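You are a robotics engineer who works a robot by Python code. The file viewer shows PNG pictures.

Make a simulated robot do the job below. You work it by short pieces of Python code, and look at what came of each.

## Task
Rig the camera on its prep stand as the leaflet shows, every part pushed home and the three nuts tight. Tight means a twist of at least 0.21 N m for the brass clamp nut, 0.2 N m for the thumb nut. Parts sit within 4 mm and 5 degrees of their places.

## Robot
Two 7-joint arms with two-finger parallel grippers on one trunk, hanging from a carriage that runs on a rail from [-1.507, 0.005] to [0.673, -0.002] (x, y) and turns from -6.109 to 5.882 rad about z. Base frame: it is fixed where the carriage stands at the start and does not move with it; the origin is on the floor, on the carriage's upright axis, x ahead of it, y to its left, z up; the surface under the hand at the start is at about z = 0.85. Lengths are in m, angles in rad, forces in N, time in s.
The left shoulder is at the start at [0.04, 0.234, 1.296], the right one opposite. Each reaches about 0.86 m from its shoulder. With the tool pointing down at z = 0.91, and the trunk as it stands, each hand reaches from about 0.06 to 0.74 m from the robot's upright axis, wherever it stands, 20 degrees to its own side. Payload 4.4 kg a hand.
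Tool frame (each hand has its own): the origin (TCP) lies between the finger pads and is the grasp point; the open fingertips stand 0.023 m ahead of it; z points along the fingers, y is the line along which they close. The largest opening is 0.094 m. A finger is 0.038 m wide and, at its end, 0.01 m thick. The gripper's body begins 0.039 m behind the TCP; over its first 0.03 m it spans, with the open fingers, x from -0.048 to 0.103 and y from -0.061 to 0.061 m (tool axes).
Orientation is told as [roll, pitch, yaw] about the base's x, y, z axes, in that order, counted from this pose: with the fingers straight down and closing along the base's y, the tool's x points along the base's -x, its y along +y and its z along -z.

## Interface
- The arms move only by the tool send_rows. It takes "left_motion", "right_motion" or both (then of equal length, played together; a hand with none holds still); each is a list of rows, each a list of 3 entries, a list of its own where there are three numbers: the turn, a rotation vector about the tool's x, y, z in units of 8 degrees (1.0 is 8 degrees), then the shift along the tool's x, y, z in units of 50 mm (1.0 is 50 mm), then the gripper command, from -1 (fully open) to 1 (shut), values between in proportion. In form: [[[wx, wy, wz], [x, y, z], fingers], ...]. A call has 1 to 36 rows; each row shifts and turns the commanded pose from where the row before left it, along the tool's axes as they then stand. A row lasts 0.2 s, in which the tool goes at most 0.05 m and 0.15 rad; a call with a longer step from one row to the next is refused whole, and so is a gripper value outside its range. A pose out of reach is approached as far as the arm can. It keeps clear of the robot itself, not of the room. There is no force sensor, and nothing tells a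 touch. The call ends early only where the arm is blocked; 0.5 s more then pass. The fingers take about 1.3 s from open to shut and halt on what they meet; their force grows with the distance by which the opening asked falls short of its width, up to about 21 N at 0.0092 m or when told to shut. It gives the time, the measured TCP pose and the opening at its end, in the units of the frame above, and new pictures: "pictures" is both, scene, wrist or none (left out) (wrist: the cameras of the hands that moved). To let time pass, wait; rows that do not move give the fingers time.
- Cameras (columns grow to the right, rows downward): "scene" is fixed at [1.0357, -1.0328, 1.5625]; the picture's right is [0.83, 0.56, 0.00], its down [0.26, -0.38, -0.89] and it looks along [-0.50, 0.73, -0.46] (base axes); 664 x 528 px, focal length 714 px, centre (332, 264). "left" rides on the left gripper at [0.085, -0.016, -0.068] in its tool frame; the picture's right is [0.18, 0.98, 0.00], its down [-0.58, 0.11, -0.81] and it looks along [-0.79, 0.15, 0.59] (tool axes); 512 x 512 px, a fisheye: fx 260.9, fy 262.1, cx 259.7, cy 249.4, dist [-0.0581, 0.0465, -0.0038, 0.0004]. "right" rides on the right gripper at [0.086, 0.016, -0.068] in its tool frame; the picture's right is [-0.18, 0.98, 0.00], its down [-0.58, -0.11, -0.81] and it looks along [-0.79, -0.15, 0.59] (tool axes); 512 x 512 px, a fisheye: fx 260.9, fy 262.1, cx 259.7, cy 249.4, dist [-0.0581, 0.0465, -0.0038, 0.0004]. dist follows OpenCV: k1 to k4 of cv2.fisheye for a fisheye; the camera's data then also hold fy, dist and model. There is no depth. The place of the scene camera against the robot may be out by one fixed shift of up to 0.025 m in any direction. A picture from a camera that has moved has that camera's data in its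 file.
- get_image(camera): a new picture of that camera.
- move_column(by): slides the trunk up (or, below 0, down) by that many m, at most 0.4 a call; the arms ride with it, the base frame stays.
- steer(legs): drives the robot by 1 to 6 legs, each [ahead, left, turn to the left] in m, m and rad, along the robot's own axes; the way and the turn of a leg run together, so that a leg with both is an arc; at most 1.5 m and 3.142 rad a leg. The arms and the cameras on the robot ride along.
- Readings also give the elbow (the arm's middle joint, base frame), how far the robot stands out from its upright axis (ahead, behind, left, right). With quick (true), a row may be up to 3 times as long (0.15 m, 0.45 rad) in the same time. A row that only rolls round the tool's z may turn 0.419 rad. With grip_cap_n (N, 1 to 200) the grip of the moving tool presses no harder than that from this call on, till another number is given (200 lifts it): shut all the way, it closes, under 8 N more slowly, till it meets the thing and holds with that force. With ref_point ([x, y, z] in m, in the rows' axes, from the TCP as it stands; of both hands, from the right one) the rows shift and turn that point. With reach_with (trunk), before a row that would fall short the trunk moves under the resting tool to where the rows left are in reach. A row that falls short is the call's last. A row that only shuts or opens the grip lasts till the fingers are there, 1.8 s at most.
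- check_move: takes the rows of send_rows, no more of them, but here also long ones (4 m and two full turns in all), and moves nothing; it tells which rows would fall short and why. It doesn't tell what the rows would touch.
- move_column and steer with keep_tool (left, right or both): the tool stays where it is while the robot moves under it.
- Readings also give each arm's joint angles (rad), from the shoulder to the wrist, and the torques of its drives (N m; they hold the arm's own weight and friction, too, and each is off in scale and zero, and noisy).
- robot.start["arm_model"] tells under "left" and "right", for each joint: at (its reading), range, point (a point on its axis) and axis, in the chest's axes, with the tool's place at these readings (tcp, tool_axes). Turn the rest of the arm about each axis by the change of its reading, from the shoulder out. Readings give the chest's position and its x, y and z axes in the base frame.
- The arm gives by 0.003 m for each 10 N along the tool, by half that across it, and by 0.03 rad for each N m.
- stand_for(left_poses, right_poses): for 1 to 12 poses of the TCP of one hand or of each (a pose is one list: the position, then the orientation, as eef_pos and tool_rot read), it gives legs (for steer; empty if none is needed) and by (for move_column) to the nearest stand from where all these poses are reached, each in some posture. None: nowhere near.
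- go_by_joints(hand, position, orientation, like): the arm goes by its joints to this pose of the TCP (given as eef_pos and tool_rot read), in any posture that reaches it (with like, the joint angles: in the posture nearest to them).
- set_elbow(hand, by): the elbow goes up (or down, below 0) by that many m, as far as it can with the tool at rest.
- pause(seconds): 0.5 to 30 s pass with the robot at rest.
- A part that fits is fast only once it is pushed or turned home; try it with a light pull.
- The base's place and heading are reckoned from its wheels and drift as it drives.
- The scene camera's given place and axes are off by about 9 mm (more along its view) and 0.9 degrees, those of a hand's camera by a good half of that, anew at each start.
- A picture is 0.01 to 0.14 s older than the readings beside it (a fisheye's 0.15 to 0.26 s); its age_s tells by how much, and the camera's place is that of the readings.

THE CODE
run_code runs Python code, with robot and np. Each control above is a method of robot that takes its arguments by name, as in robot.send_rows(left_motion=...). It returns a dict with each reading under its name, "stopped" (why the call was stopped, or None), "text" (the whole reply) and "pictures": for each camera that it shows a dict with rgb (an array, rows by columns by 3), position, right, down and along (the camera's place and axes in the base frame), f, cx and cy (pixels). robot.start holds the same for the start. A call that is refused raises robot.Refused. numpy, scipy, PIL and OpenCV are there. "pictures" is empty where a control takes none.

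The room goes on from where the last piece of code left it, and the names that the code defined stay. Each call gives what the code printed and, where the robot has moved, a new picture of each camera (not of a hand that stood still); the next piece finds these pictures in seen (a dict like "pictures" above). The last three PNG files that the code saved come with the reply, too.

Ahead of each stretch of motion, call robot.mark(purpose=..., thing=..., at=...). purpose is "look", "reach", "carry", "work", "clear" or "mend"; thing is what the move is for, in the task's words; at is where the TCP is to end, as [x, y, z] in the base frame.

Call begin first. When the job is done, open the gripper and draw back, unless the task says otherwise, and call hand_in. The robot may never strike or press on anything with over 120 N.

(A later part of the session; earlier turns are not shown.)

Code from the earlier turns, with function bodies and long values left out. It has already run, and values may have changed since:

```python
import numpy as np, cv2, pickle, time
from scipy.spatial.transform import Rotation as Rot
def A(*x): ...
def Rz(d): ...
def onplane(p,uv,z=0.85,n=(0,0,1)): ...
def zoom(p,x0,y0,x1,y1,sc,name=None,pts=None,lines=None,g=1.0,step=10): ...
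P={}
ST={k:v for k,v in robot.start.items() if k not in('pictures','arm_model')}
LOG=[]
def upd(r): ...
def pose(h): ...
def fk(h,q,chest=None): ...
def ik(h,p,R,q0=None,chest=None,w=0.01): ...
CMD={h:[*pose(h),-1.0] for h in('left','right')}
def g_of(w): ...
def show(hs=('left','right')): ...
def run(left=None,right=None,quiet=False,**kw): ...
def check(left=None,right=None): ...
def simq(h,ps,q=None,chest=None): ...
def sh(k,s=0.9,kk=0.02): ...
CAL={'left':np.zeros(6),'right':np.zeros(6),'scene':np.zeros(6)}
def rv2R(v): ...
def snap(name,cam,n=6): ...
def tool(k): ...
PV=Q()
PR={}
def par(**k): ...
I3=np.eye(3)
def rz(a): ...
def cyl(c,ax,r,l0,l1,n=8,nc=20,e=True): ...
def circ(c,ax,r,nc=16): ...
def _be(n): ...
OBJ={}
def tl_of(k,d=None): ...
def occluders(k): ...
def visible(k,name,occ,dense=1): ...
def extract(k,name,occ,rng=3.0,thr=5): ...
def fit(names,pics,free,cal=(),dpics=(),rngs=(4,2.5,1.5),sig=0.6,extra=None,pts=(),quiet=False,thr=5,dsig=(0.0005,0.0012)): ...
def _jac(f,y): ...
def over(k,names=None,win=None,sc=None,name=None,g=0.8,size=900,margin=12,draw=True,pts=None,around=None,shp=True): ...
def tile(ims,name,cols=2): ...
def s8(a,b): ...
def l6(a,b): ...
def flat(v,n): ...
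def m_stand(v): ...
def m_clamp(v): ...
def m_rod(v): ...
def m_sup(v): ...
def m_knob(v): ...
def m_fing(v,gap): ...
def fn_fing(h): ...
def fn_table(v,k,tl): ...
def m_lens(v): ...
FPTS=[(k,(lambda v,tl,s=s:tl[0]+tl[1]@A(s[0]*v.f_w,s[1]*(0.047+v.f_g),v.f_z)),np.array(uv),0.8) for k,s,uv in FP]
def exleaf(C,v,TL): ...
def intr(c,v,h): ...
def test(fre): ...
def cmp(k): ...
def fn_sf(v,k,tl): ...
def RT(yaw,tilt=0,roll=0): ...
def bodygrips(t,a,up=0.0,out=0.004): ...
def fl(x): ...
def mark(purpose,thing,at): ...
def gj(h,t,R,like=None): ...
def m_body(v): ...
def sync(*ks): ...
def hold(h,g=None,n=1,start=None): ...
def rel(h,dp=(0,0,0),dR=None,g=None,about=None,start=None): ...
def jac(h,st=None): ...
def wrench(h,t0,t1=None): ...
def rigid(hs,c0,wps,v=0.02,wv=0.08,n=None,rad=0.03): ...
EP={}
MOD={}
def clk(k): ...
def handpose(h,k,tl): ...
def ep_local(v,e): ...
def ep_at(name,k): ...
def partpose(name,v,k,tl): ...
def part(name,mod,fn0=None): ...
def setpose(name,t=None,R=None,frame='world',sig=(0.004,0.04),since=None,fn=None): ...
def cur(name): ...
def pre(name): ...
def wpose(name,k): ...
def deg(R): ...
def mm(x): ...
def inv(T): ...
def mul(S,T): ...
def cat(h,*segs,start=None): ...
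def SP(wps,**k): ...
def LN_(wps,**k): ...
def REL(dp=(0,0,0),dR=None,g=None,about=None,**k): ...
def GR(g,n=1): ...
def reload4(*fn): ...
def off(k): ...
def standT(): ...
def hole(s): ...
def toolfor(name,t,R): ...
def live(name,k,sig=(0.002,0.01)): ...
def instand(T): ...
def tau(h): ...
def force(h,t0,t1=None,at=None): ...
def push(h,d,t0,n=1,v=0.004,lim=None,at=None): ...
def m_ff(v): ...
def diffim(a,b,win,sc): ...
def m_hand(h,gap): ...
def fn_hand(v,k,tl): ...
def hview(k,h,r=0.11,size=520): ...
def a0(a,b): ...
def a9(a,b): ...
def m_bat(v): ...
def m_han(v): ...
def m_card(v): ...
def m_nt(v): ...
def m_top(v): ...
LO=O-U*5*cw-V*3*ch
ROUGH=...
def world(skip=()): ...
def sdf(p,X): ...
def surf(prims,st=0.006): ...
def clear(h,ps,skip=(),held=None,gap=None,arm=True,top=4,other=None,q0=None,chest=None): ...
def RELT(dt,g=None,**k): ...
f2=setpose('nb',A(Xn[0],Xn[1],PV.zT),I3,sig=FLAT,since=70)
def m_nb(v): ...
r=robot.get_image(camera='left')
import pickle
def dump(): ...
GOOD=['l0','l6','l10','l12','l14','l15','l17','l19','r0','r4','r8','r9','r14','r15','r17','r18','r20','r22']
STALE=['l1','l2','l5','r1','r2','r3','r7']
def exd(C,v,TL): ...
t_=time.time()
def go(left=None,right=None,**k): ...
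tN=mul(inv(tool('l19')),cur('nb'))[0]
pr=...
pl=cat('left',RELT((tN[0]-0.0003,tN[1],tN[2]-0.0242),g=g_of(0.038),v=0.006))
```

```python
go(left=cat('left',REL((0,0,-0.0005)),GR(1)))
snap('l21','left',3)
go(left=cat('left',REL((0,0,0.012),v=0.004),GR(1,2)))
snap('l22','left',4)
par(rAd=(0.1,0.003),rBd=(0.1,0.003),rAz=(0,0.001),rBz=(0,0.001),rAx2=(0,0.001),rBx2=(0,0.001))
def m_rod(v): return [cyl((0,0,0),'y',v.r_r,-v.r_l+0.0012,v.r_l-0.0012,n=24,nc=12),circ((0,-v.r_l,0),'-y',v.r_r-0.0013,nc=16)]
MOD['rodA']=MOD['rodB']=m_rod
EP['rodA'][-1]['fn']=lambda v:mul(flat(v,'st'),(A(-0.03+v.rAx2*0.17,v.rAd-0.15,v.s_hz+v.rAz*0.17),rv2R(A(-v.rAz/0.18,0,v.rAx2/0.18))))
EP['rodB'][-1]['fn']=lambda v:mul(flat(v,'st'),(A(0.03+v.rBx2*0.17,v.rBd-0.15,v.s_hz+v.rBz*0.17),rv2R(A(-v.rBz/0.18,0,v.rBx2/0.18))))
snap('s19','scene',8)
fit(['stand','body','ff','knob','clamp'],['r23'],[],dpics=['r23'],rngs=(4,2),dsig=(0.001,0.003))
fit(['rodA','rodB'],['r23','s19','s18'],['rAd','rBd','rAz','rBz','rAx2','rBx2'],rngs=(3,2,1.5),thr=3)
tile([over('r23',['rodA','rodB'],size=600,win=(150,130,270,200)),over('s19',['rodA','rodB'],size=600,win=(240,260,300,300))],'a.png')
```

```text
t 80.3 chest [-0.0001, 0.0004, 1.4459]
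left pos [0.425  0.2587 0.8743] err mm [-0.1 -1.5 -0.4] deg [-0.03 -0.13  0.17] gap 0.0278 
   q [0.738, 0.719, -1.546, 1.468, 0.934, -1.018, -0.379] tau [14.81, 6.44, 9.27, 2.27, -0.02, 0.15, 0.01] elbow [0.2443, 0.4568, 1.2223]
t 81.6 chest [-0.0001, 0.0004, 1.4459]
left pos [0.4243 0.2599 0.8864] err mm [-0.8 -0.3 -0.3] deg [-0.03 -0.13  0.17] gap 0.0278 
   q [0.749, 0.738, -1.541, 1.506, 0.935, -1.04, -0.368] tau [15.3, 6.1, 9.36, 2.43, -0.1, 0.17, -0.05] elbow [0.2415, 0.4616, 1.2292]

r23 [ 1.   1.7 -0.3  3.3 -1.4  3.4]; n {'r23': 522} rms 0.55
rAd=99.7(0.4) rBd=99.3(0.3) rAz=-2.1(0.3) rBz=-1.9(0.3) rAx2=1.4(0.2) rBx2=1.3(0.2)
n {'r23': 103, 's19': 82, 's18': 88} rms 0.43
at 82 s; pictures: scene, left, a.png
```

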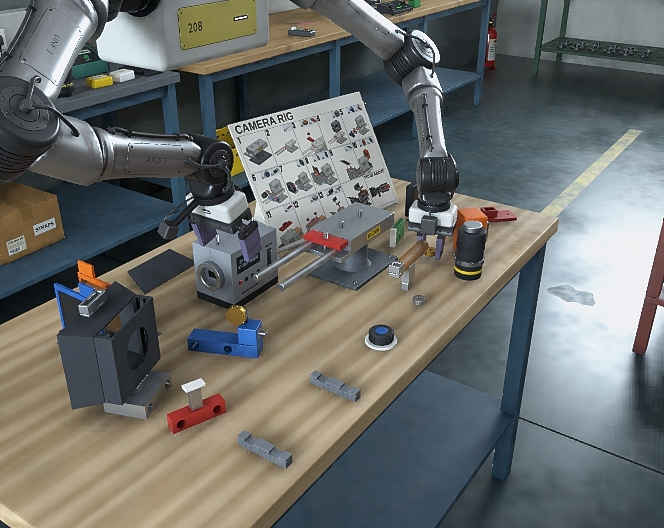

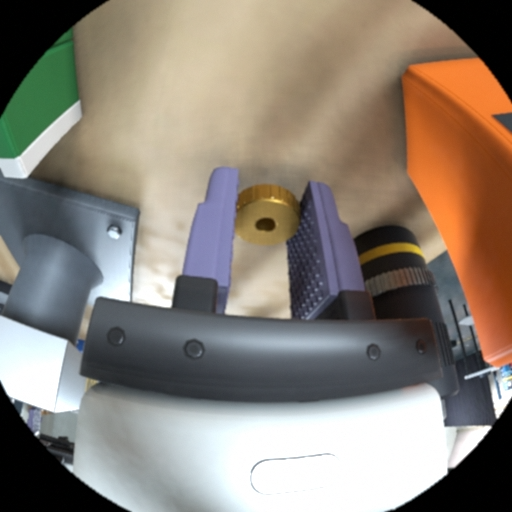

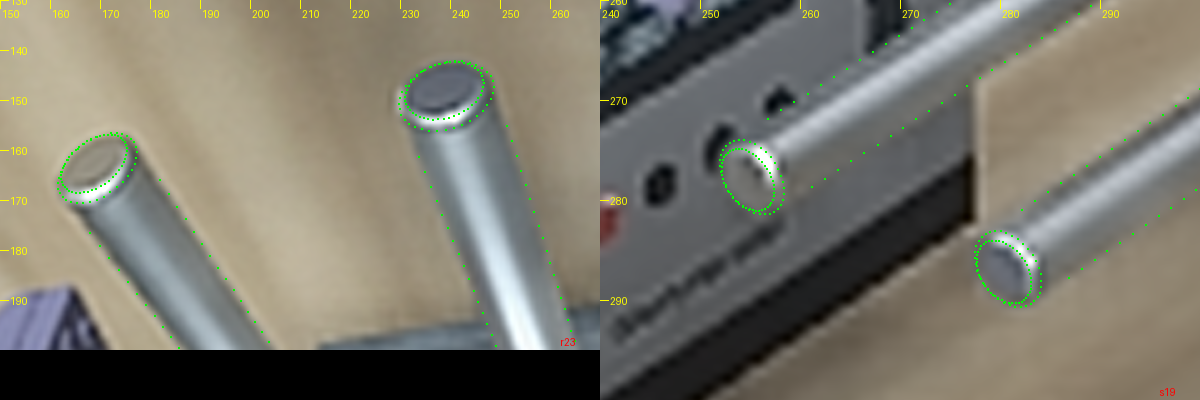

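```python
FLIP=np.diag([1.,-1,-1])
fa=setpose('nb',A(0,0,0.0235),FLIP,frame='left',sig=(0.002,(0.05,0.05,1e-4)),since=80.2); fit(['nb'],['l21'],[fa],rngs=(4,2)); a=cur('nb')
fa=setpose('nb',A(0,0,0.0235),FLIP,frame='left',sig=(0.002,(0.05,0.05,1e-4)),since=81.5); fit(['nb'],['l22'],[fa],rngs=(4,2)); b=cur('nb')
print(mm(a[0]),mm(b[0]),np.abs(P['l21']['rgb']-P['l22']['rgb'])[190:240,245:290].mean())
tS,Rs=standT(); stud=tS+Rs@A(0,PV.s_sy,PV.s_sh); oL=A(0.0008,0.001,0)
if np.linalg.norm(a[0]-b[0])<0.0008:
    Rn0=RT(80); tn0=stud+A(0,0,0.0235+0.008)-oL
    pl=cat('left',SP([(CMD['left'][0]+A(0,0,0.11),RT(-72)),(A(0.37,0.19,1.035),RT(-20)),(tn0+A(0,0.005,0.022),RT(70)),(tn0,Rn0)],v=0.03,wv=0.13))
    clear('left',pl,held='nb',skip=('table',),gap=0.028,other=CMD['right']); check(left=pl); print(len(pl))
```

```text
nb2_x=-0.2(0.9) nb2_y=0.6(0.3) nb2_z=-0.0(0.7) nb2_rx=-16.8(22.6) nb2_ry=-12.7(21.9) nb2_rz=0.0(0.1)
n {'l21': 35} rms 0.44
nb3_x=0.4(0.7) nb3_y=0.6(0.3) nb3_z=-0.2(0.6) nb3_rx=-10.0(21.0) nb3_ry=15.9(17.7) nb3_rz=0.0(0.1)
n {'l22': 37} rms 0.45
[-0.2  0.6 23.5] [ 0.4  0.6 23.3] 5.0413704
left [('stand/held', np.float64(11.4), 24), ('stand/hand', np.float64(12.7), 24), ('lens/hand', np.float64(13.4), 0), ('bat/hand', np.float64(20.1), 0)] ik 0.0 [ 0.34  0.32 -1.1   2.    0.47 -1.84  2.6 ]
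every row is in reach
25
at 82 s; pictures: scene
```

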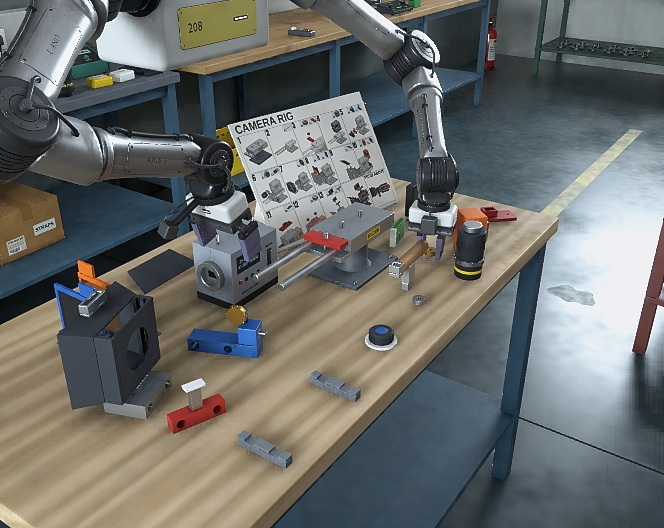

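```python
mark('carry','brass clamp nut',tn0)
go(left=pl)
snap('l23','left'); snap('r24','right',4); snap('s20','scene',6)
if ST['left_finger_gap']>0.02:
    fit(['stand','rodA','rodB','clamp','han'],['l23'],[],dpics=['l23'],rngs=(6,3,2),dsig=(0.0015,0.004))
    fit(['nb'],['l23','l22','r24'],[fa],rngs=(4,2))
    t,R=instand(wpose('nb','l23')); print('nut',mm(t),deg(R@rz(-np.arctan2(R[1,0],R[0,0]))),mm(cur('nb')[0]),mm(off('l23')[0]))
tile([over('l23',['nb','clamp','stand'],size=800),over('r24',['nb','clamp','stand'],size=600,around=(stud,0.05)),over('s20',['nb','clamp','stand'],size=500,around=(stud,0.04))],'a.png')
```

```text
t 87.3 chest [-0.0002, 0.0003, 1.4456]
left pos [0.3038 0.0312 1.0087] err mm [ 0.5 -0.8  1.8] deg [0.02 0.11 0.04] gap 0.0278 
   q [0.356, 0.326, -1.112, 1.998, 0.482, -1.841, 2.616] tau [10.02, -0.61, 7.18, 5.58, -0.1, 0.29, 0.0] elbow [0.1796, 0.3262, 1.1096]

l23 [ 0.9  1.6  0.6  0.6 -2.   5.2]; n {'l23': 245} rms 0.59
nb3_x=0.4(0.3) nb3_y=0.6(0.2) nb3_z=-0.4(0.2) nb3_rx=-7.0(15.7) nb3_ry=5.4(12.0) nb3_rz=-0.0(0.1)
n {'l23': 38, 'l22': 37, 'r24': 31} rms 0.51
nut [  0.2 -17.4 133.8] [-0.06  0.48 -0.  ] [ 0.4  0.6 23.1] [1.7 0.7 1.5]
at 87 s; pictures: scene, left, a.png
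```

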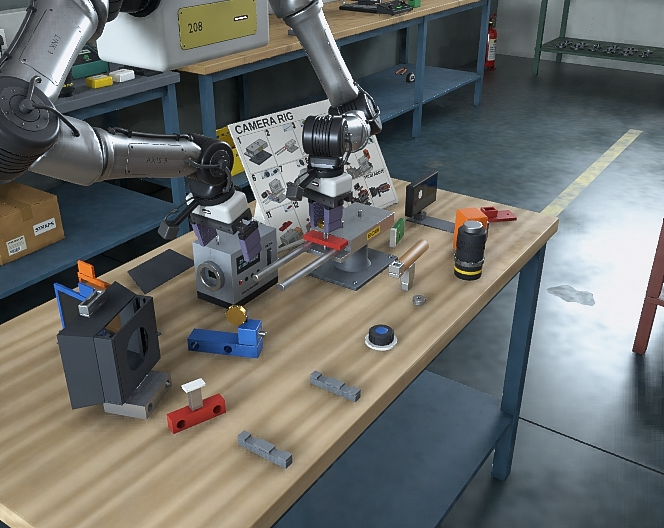

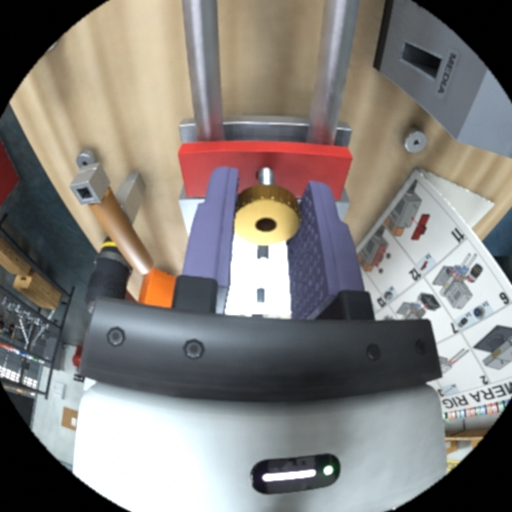

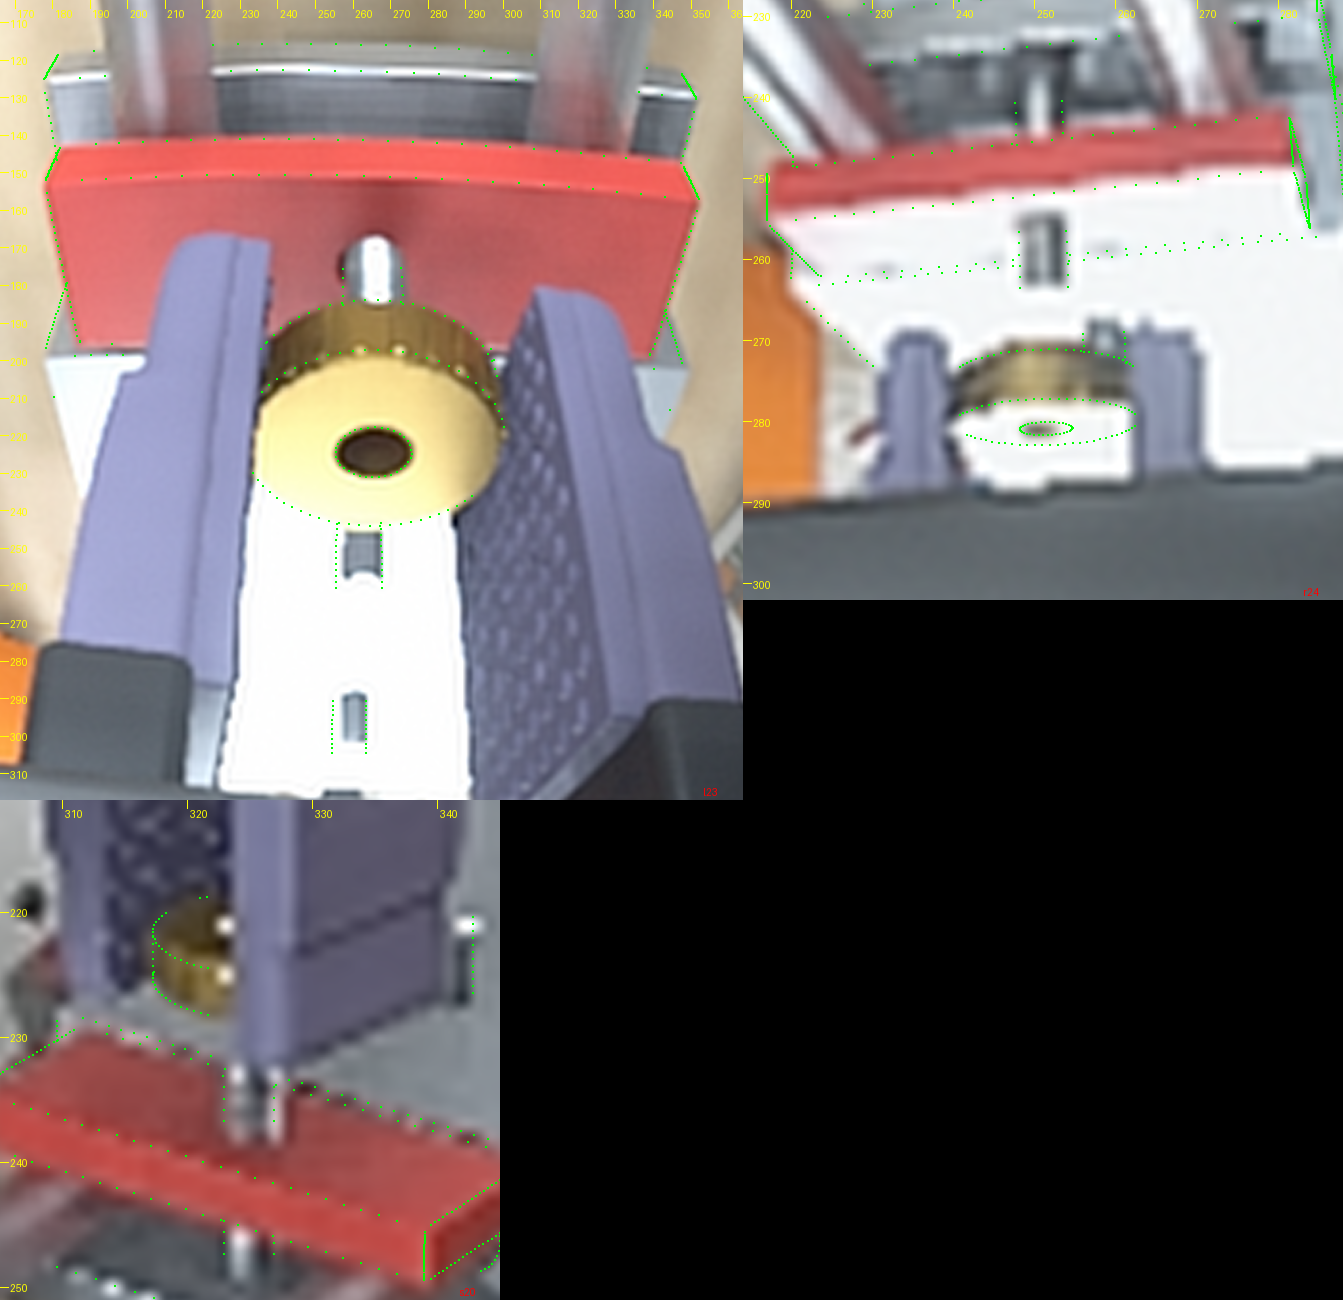

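```python
mark('work','brass clamp nut',CMD['left'][0]-A(0,0,0.023))
go(left=cat('left',REL(Rs@A(-0.0002,0.0006,-0.008),v=0.003)),quiet=True)
t0=tau('left'); e0=pose('left')[0]-CMD['left'][0]; print(mm(e0))
push('left',(0,0,-0.003),t0,n=4,v=0.002,lim=5)
snap('l24','left',4)
def nutz(k,name='nb',ref=('stand','rodA','rodB','clamp','han'),f=None):
    fit(list(ref),[k],[],dpics=[k],rngs=(5,3,2),dsig=(0.0015,0.004),quiet=True)
    f=setpose(name,*cur(name),frame='left',sig=(0.0015,(0.03,0.03,1e-4)),since=clk(k)); fit([name],[k],[f],rngs=(4,2),quiet=True)
    t,R=instand(wpose(name,k)); print('nut',mm(t),'tilt',np.round(np.degrees(R[:2,2]),1),'in tool',mm(cur(name)[0]),'tool',mm(instand(tool(k))[0]))
nutz('l24')
over('l24',['nb','clamp','stand'],size=800,name='a.png',around=(stud,0.04));
```

```text
[-0.9 -3.3  0.1]
pos [302.7  31.3 996.6] err [-0.4 -1.3  0.7] [ 0.15  0.21 -0.07] F [-0.2  1.6  3.4] gap 0.0278
pos [302.9  33.7 992.4] err [-0.2  1.1 -0.5] [ 0.32  0.18 -0.01] F [-1.3  2.3  0.5] gap 0.0278
pos [303.   32.7 989.9] err [-0.1  0.1 -0. ] [ 0.32  0.18 -0.01] F [-2.   2.5  3.1] gap 0.0278
pos [303.   32.7 989.9] err [-0.1  0.1  3. ] [ 0.3   0.06 -0.01] F [-3.8  3.9 13. ] gap 0.0278
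nut [ -1.  -16.6 117. ] tilt [1.1 1.2] in tool [ 0.6  0.8 23.3] tool [ -0.1 -16.3 140.3]
at 91 s; pictures: scene, left, a.png
```

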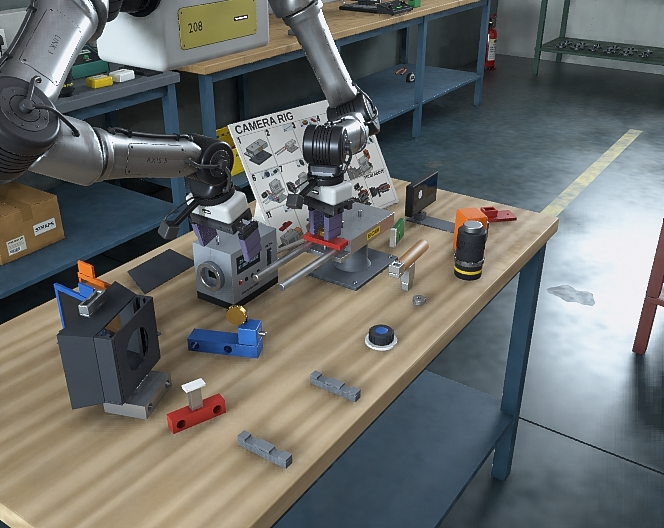

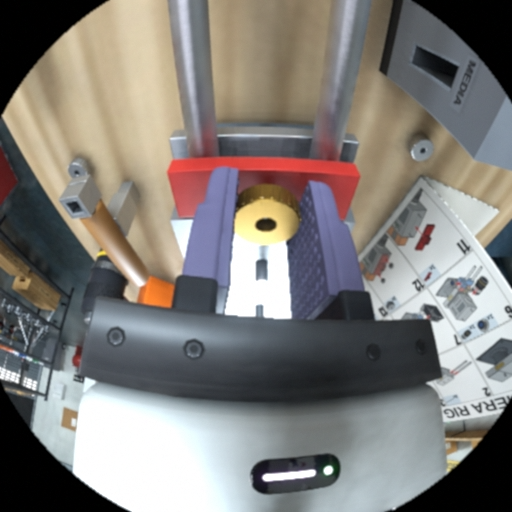

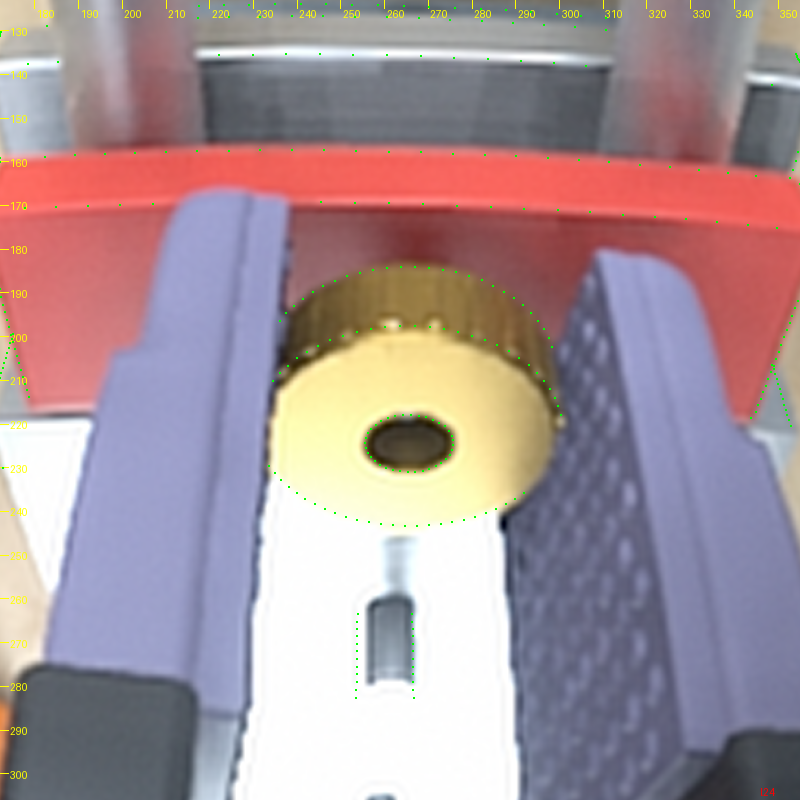

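```python
def roll(h,d,dz=0.0,step=0.3):
    """turn about the tool's own z by d degrees (positive: clockwise seen from behind the hand)"""
    t,R,g=CMD[h]; n=max(1,int(np.ceil(abs(np.radians(d))/(step if dz==0 else min(step,0.145)))))
    return [(t+R@A(0,0,dz*i/n),R@Rz(d*i/n),g) for i in range(1,n+1)]
def st(h):
    t,R=pose(h); print('z',mm(t),'err',mm(t-CMD[h][0]),deg(R@CMD[h][1].T),'F',force(h,t0),'q7',ST[h+'_joint angles'][6],'tau7',ST[h+'_joint torques'][6],'gap',ST[h+'_finger_gap'],'t',ST['clock'])
run(left=cat('left',REL((0,0,0.001))),quiet=True)
go(left=roll('left',120,step=0.22),quiet=True); st('left'); print(ST['left_joint angles'])
snap('l25','left',4); nutz('l25')
```

```text
z [302.6  31.4 990.3] err [-0.5 -1.2  2.4] [0.12 0.05 0.18] F [-4.  -1.3  0.2] q7 0.909 tau7 -0.06 gap 0.0278 t 93.5
[0.796, 0.41, -1.648, 1.957, 0.766, -1.506, 0.909]
nut [ -0.3 -18.4 115.2] tilt [-0.1 -1.3] in tool [ 1.   0.4 22. ] tool [  0.3 -19.1 137.2]
at 94 s; pictures: scene, left
```

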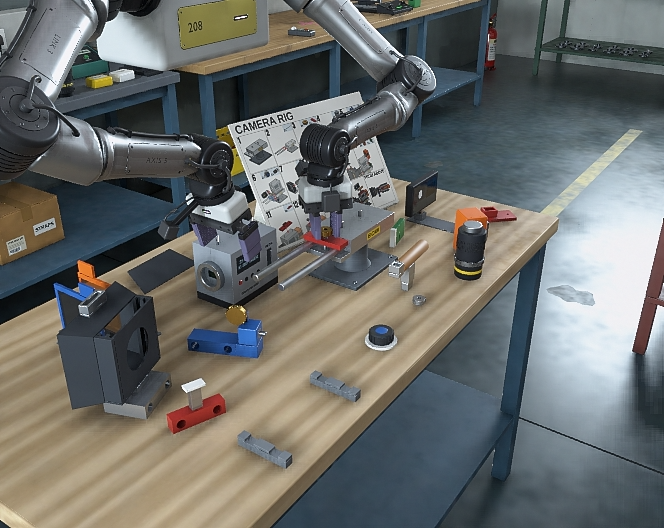

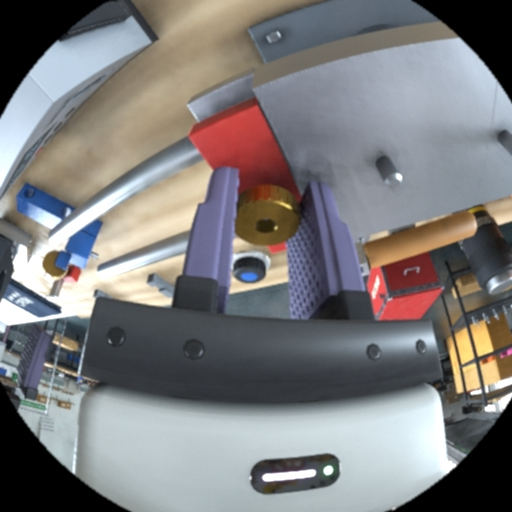

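```python
snap('r25','right',6)
go(left=roll('left',210,step=0.3),quiet=True); st('left'); print(ST['left_joint angles'])
snap('l26','left',4); snap('r26','right',6); nutz('l26')
tile([zoom(sh(k),215,235,290,295,10) for k in('r25','r26')],'a.png')
```

```text
z [302.8  32.  989.5] err [-0.3 -0.6  1.6] [0.25 0.15 0.41] F [-8.9  2.5 -3.2] q7 -2.365 tau7 -0.03 gap 0.0277 t 96.5
[1.299, 0.22, -2.236, 1.96, 0.983, -1.058, -2.365]
nut [ -0.6 -19.3 117.9] tilt [1.3 1. ] in tool [ 1.2  0.2 21.6] tool [ -0.8 -18.2 139.5]
at 96 s; pictures: scene, left, a.png
```

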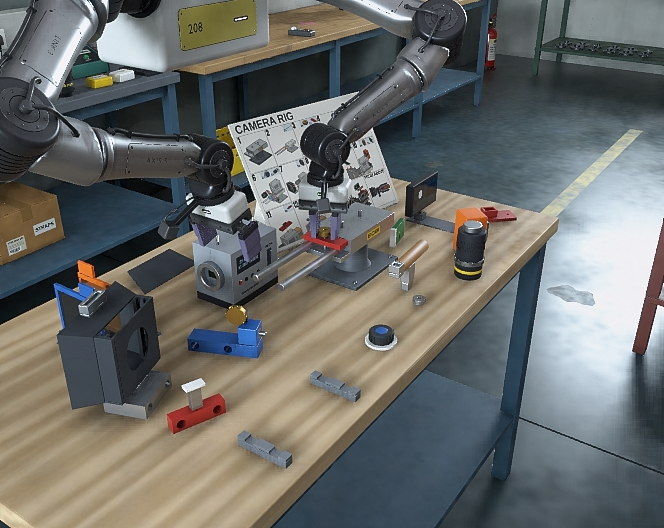

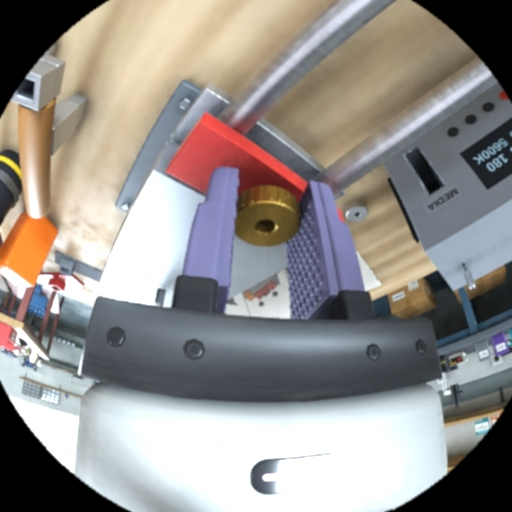

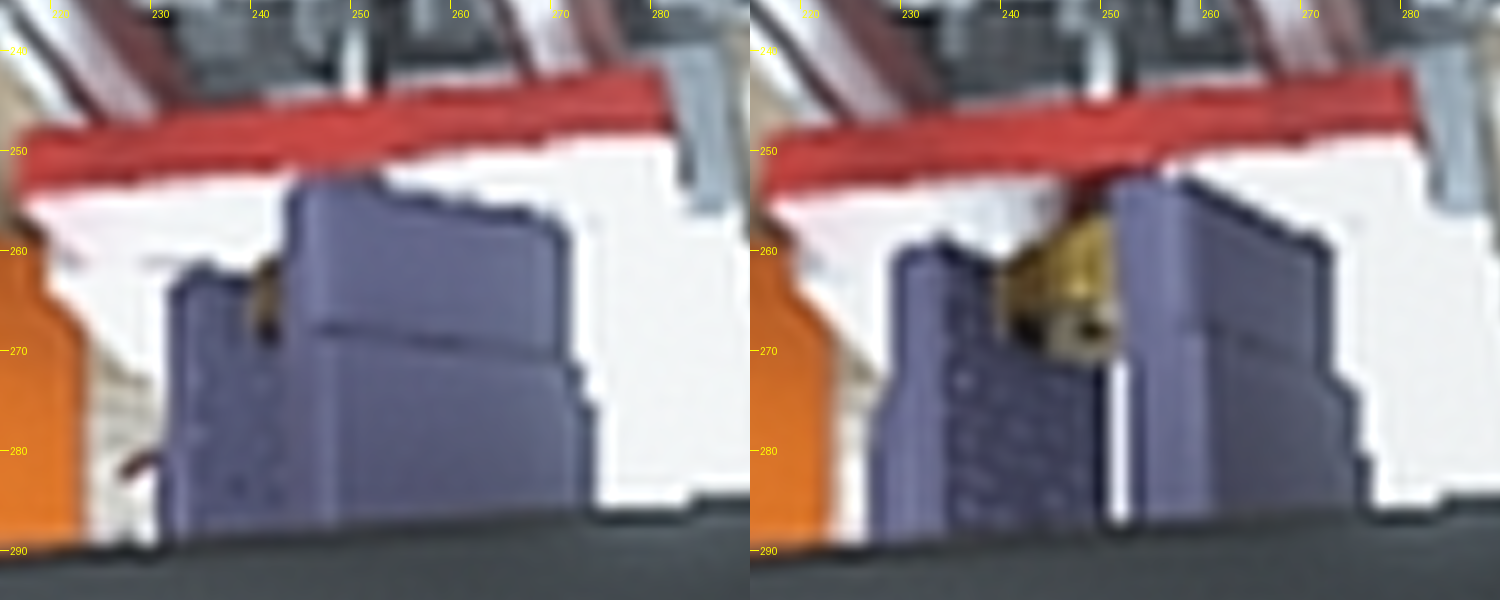

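```python
t0=tau('left')
go(left=cat('left',REL((0,0,0.004),v=0.002)),quiet=True); st('left')
snap('l27','left',4); snap('r27','right',6); nutz('l27')
tile([zoom(sh(k),225,240,280,290,10) for k in('r26','r27')]+[zoom(sh(k),225,170,310,255,6.5) for k in('l26','l27')],'a.png')
```

```text
z [302.8  32.  989.5] err [-0.3 -0.6 -2.4] [0.25 0.15 0.41] F [ 1.4 -1.1 -9.6] q7 -2.365 tau7 -0.04 gap 0.0277 t 97.1
nut [ -0.7 -17.5 116.6] tilt [1.6 0.9] in tool [ 1.2  0.3 21.6] tool [ -0.9 -16.4 138.2]
at 97 s; pictures: scene, a.png
```

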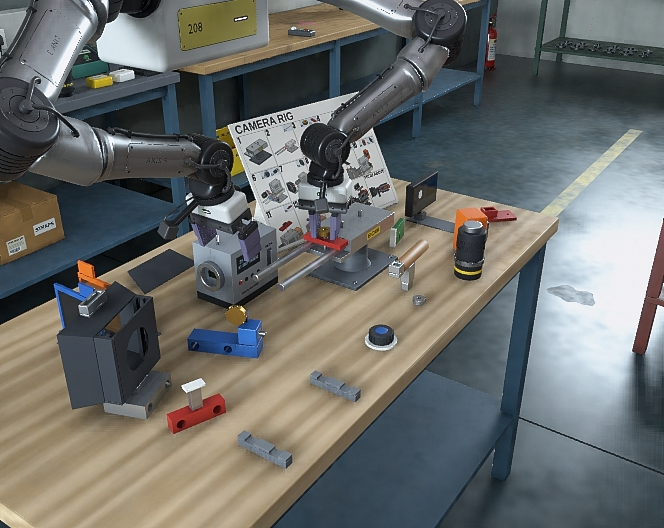

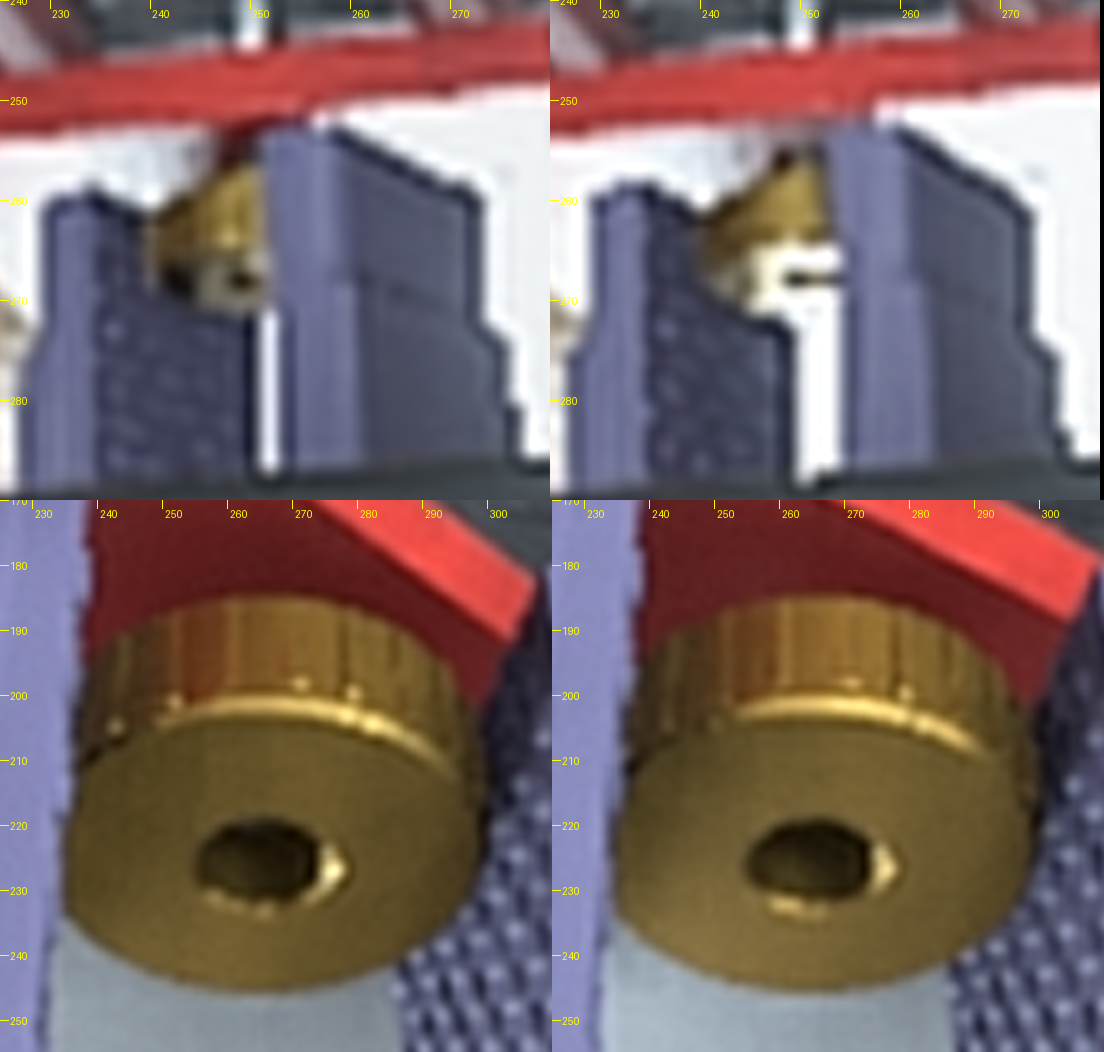

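```python
def stroke(h,back,fwd,w_open,w_grip,dz=0.0,look=None,step=0.41):
    ps=[]
    if back:
        ps=cat(h,REL((0,0,dz),g=g_of(w_open)),GR(g_of(w_open))); run(**{h:ps},quiet=True)
        r=run(**{h:roll(h,-back,step=step)},quiet=True)
        if r['stopped']: return
        if look: run(**{h:hold(h,n=1)},quiet=True); look()
        run(**{h:hold(h,g_of(w_grip))},quiet=True)
    r=run(**{h:roll(h,fwd,step=step)},quiet=True); st(h)
    return r
def nut_r(tag,name='nb'):
    snap(tag,'right',6); f=setpose(name,stud+A(0,0,NZ[-1]-PV.s_sh),I3,sig=((0.0003,0.0003,0.003),1e-4),since=clk(tag))
    fit(['stand','body','ff','clamp'],[tag],[],dpics=[tag],rngs=(3,2),dsig=(0.001,0.003),quiet=True)
    fit([name],[tag],[f],rngs=(2.5,1.5),quiet=True); NZ.append(instand(cur(name))[0][2]); print('nut z by right camera',mm(NZ[-1]))
NZ=[0.1166]
def look1():
    snap('l28','left',4); nut_r('r28')
    fit(['stand','rodA','rodB','clamp','han'],['l28'],[],dpics=['l28'],rngs=(5,3,2),dsig=(0.0015,0.004),quiet=True); fit(['nb'],['l28'],[pre('nb')],rngs=(4,2),quiet=True); print('by left',mm(instand(cur('nb'))[0]),'tool',mm(instand(tool('l28'))[0]))
stroke('left',330,330,0.037,0.024,dz=-0.002,look=look1); print(ST['left_joint angles'])
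tile([over('l28',['nb','clamp','stand'],size=700,around=(stud,0.04)),over('r28',['nb','clamp'],size=700,around=(stud,0.035))],'a.png')
```

```text
nut z by right camera 116.6
by left [ -0.5 -16.8 116.6] tool [  0.5 -16.4 138.9]
z [302.9  32.  989.5] err [-0.2 -0.6 -0.4] [ 0.31 -0.01  0.01] F [ 0.2 -2.7 -9.6] q7 -2.375 tau7 -0.06 gap 0.028 t 106.3
[1.293, 0.22, -2.236, 1.951, 0.977, -1.058, -2.375]
at 106 s; pictures: scene, a.png
```

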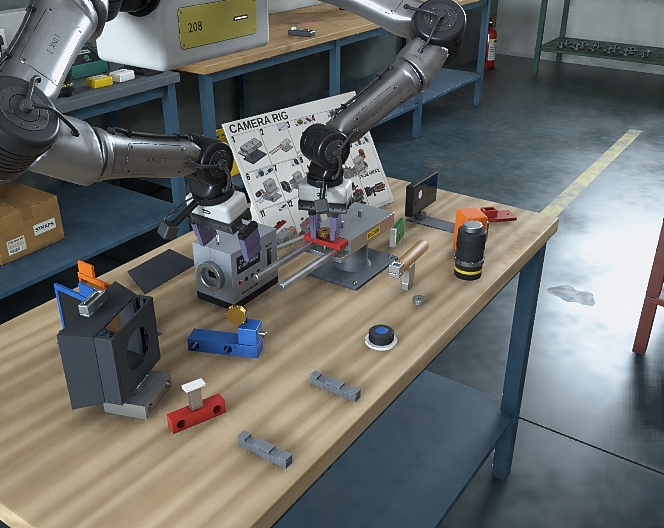

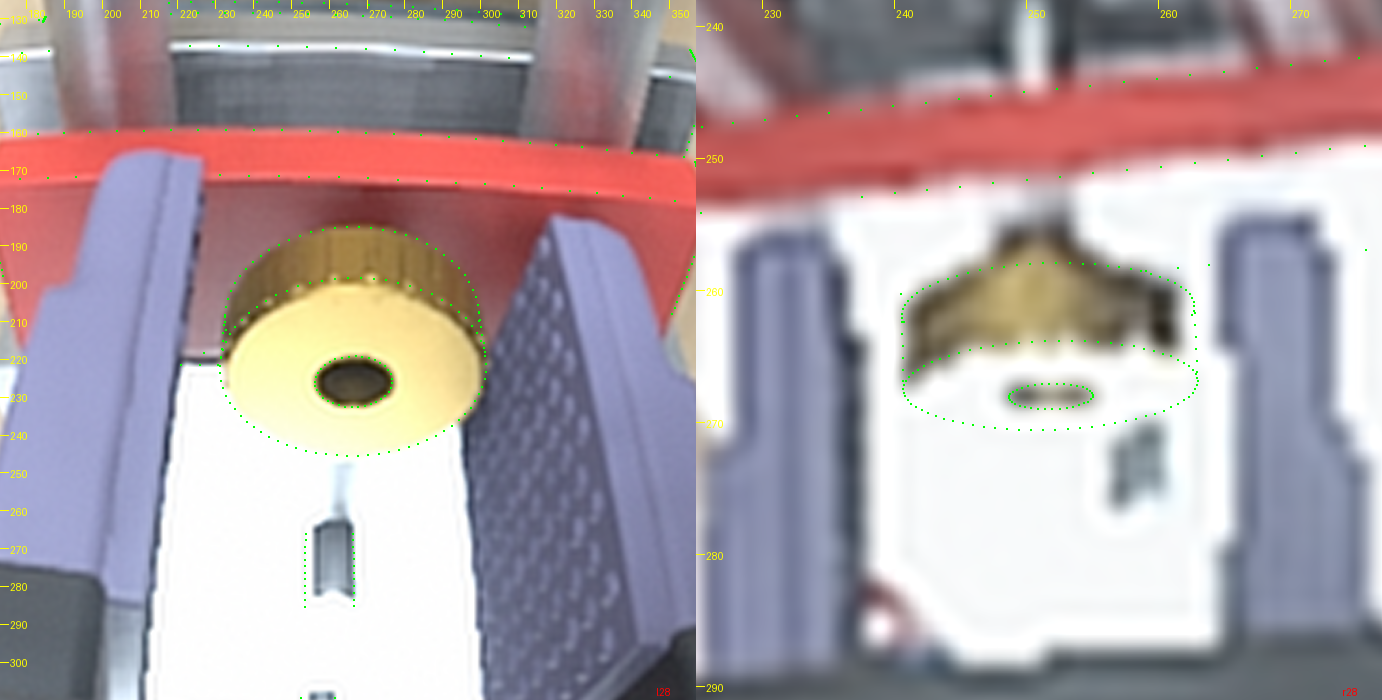

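```python
snap('s21','scene',8)
for l in LOG[-8:]: print(l['clock'],l['left_elbow'],l['left_joint angles'],l['chest position'])
tile([zoom(P[k],200,60,440,270,3.3,step=20) for k in('s19','s20','s21','s1')],'a.png')
```

```text
93.5 [0.292, 0.353, 1.1971] [0.796, 0.41, -1.648, 1.957, 0.766, -1.506, 0.909] [0.0007, 0.0004, 1.4472]
96.5 [0.3914, 0.2932, 1.3268] [1.299, 0.22, -2.236, 1.96, 0.983, -1.058, -2.365] [-0.0001, 0.0007, 1.4454]
97.1 [0.3914, 0.2932, 1.3268] [1.3, 0.222, -2.236, 1.96, 0.983, -1.058, -2.365] [-0.0002, 0.0006, 1.4452]
98.2 [0.3921, 0.2899, 1.3279] [1.302, 0.218, -2.236, 1.958, 0.988, -1.056, -2.374] [0.0, 0.0004, 1.4454]
101.7 [0.1036, 0.2796, 1.0761] [0.119, 0.188, -0.852, 1.958, 0.229, -1.887, 2.327] [-0.0001, 0.0012, 1.4457]
101.9 [0.1066, 0.2837, 1.0774] [0.12, 0.188, -0.853, 1.958, 0.23, -1.887, 2.325] [-0.0002, 0.001, 1.4457]
102.9 [0.1066, 0.2837, 1.0774] [0.12, 0.19, -0.853, 1.958, 0.23, -1.887, 2.323] [-0.0002, 0.0012, 1.4457]
106.3 [0.3919, 0.2931, 1.3251] [1.293, 0.22, -2.236, 1.951, 0.977, -1.058, -2.375] [0.0005, 0.0, 1.4466]
at 106 s; pictures: a.png
```

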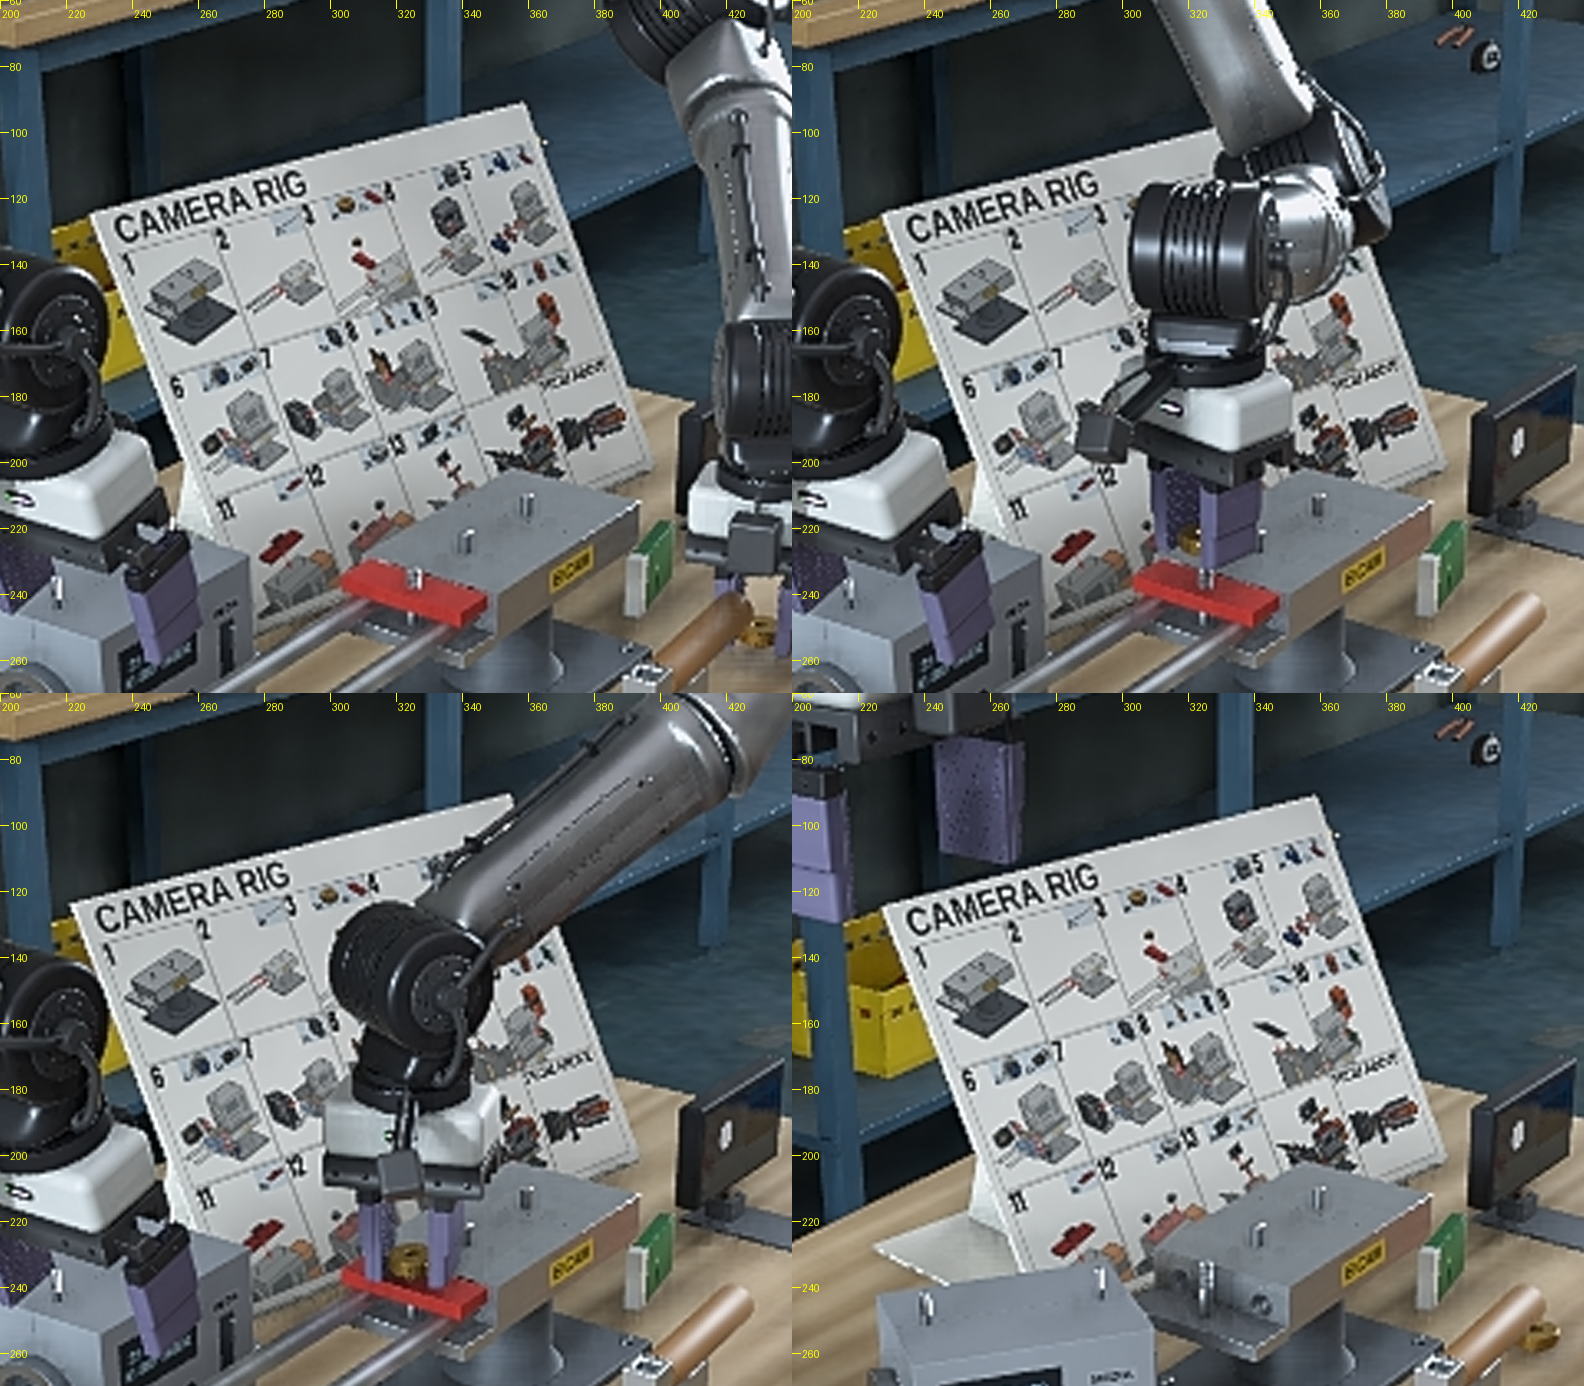

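```python
Oo=LO.copy()
for n,(uv0,uv1) in dict(TL=((227.5,124.5),(221.2,123.3)),TR=((358.8,91),(354.8,90.7)),BR=((398.5,201),(393.3,201))).items():
    z=0.853 if n=='BR' else 1.125; print(n,mm(onplane(P['s21'],uv1,z)-onplane(P['s21'],uv0,z)))
ROUGH['leaflet'][0]['c']=ROUGH['leaflet'][0]['c']+A(-0.012,-0.002,0)
nut_r('r29')
ch=(np.array(ST['chest position'])+A(0,0,0.12),I3)
q0,e=ik('left',*CMD['left'][:2],chest=ch); print(q0,e,fk('left',q0,ch)[2][3])
for back in(240,270,300,330):
    ps=roll('left',-back,step=0.2); q=simq('left',ps,q0,ch)[-1][0]; print(back,np.round(q,2),fk('left',q,ch)[2][3]); clear('left',ps,skip=('nb','clamp','stand','rodA','rodB'),q0=q0,chest=ch,top=2)
tile([zoom(sh(k),225,240,280,290,10) for k in('r28','r29')],'a.png')
```

```text
TL [-17.1  -1.1   0. ]
TR [-9.9 -3.2  0. ]
BR [-11.2  -7.7   0. ]
nut z by right camera 116.7
[ 1.0768  0.1537 -2.3081  1.6137  0.8828 -0.8957 -2.4584] 7.543938769575622e-05 [0.3595 0.2688 1.371 ]
240 [ 0.26  0.29 -1.15  1.61  0.36 -1.47  0.93] [0.1485 0.3136 1.2155]
left [('body/hand', np.float64(68.4), 12), ('leaflet/arm', np.float64(93.5), 20)] ik 0.0 [ 0.26  0.29 -1.15  1.61  0.36 -1.47  0.93]
270 [ 0.16  0.23 -1.    1.61  0.26 -1.51  1.32] [0.1151 0.2952 1.2033]
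left [('leaflet/arm', np.float64(62.8), 23), ('body/hand', np.float64(68.4), 12)] ik 0.0 [ 0.16  0.23 -1.    1.61  0.26 -1.51  1.32]
300 [ 0.06  0.16 -0.84  1.61  0.15 -1.53  1.71] [0.0821 0.2698 1.1948]
left [('leaflet/arm', np.float64(36.3), 26), ('body/hand', np.float64(68.4), 19)] ik 0.0 [ 0.06  0.16 -0.84  1.61  0.15 -1.53  1.71]
330 [-0.04  0.06 -0.68  1.61  0.02 -1.55  2.08] [0.0512 0.2375 1.191 ]
left [('leaflet/arm', np.float64(17.1), 28), ('body/hand', np.float64(68.4), 12)] ik 0.0 [-0.04  0.06 -0.68  1.61  0.02 -1.55  2.08]
at 106 s; pictures: a.png
```

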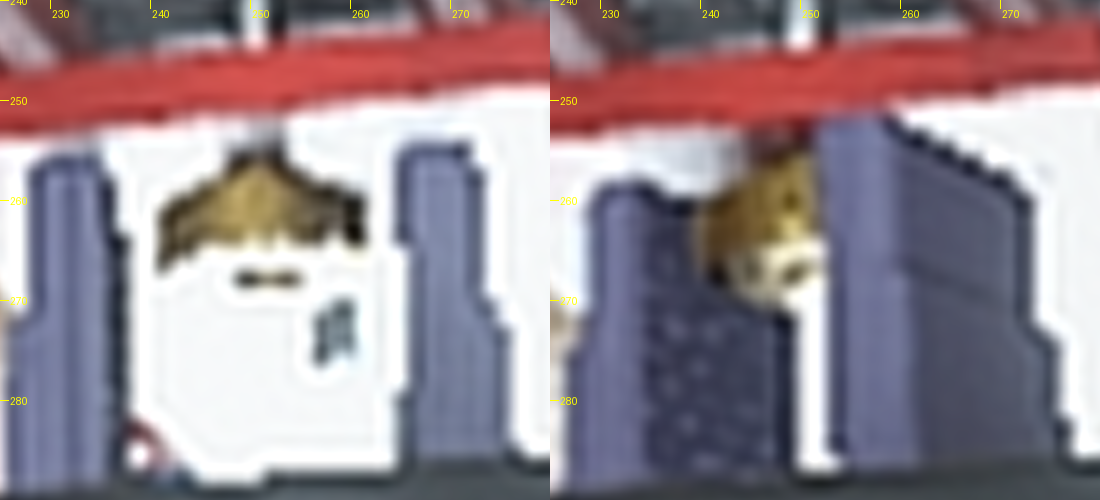

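```python
run(left=cat('left',REL((0,0,0.004),g=g_of(0.042)),GR(g_of(0.042))),quiet=True)
r=robot.move_column(by=0.12,keep_tool='both'); upd(r); print(r['stopped'],ST['clock'],ST['chest position']); show()
for back in(260,):
    ps=roll('left',-back,step=0.2); clear('left',ps,skip=('nb','clamp','stand','rodA','rodB'),top=2)
```

```text
None 109.7 [0.0004, 0.0004, 1.5653]
left pos [0.3023 0.0308 0.9931] err mm [-0.8 -1.8 -0.8] deg [ 0.27  0.1  -0.11] gap 0.0418 
   q [1.087, 0.15, -2.307, 1.623, 0.892, -0.904, -2.457] tau [16.61, 0.11, 8.57, 2.47, -0.07, 0.08, 0.04] elbow [0.3595, 0.2694, 1.3729]
right pos [ 0.25   -0.191   1.0343] err mm [ 0.  -1.  -0.7] deg [ 0.18 -0.11 -0.3 ] gap 0.094 
   q [0.805, 0.871, -1.946, 2.011, 0.592, -0.785, -0.045] tau [10.79, 6.88, 4.31, 4.84, 0.04, 0.11, 0.04] elbow [0.2244, -0.4998, 1.3738]
left [('body/hand', np.float64(61.8), 18), ('leaflet/arm', np.float64(73.8), 22)] ik 0.0 [ 0.2   0.26 -1.05  1.63  0.3  -1.51  1.2 ]
at 110 s; pictures: scene, left
```

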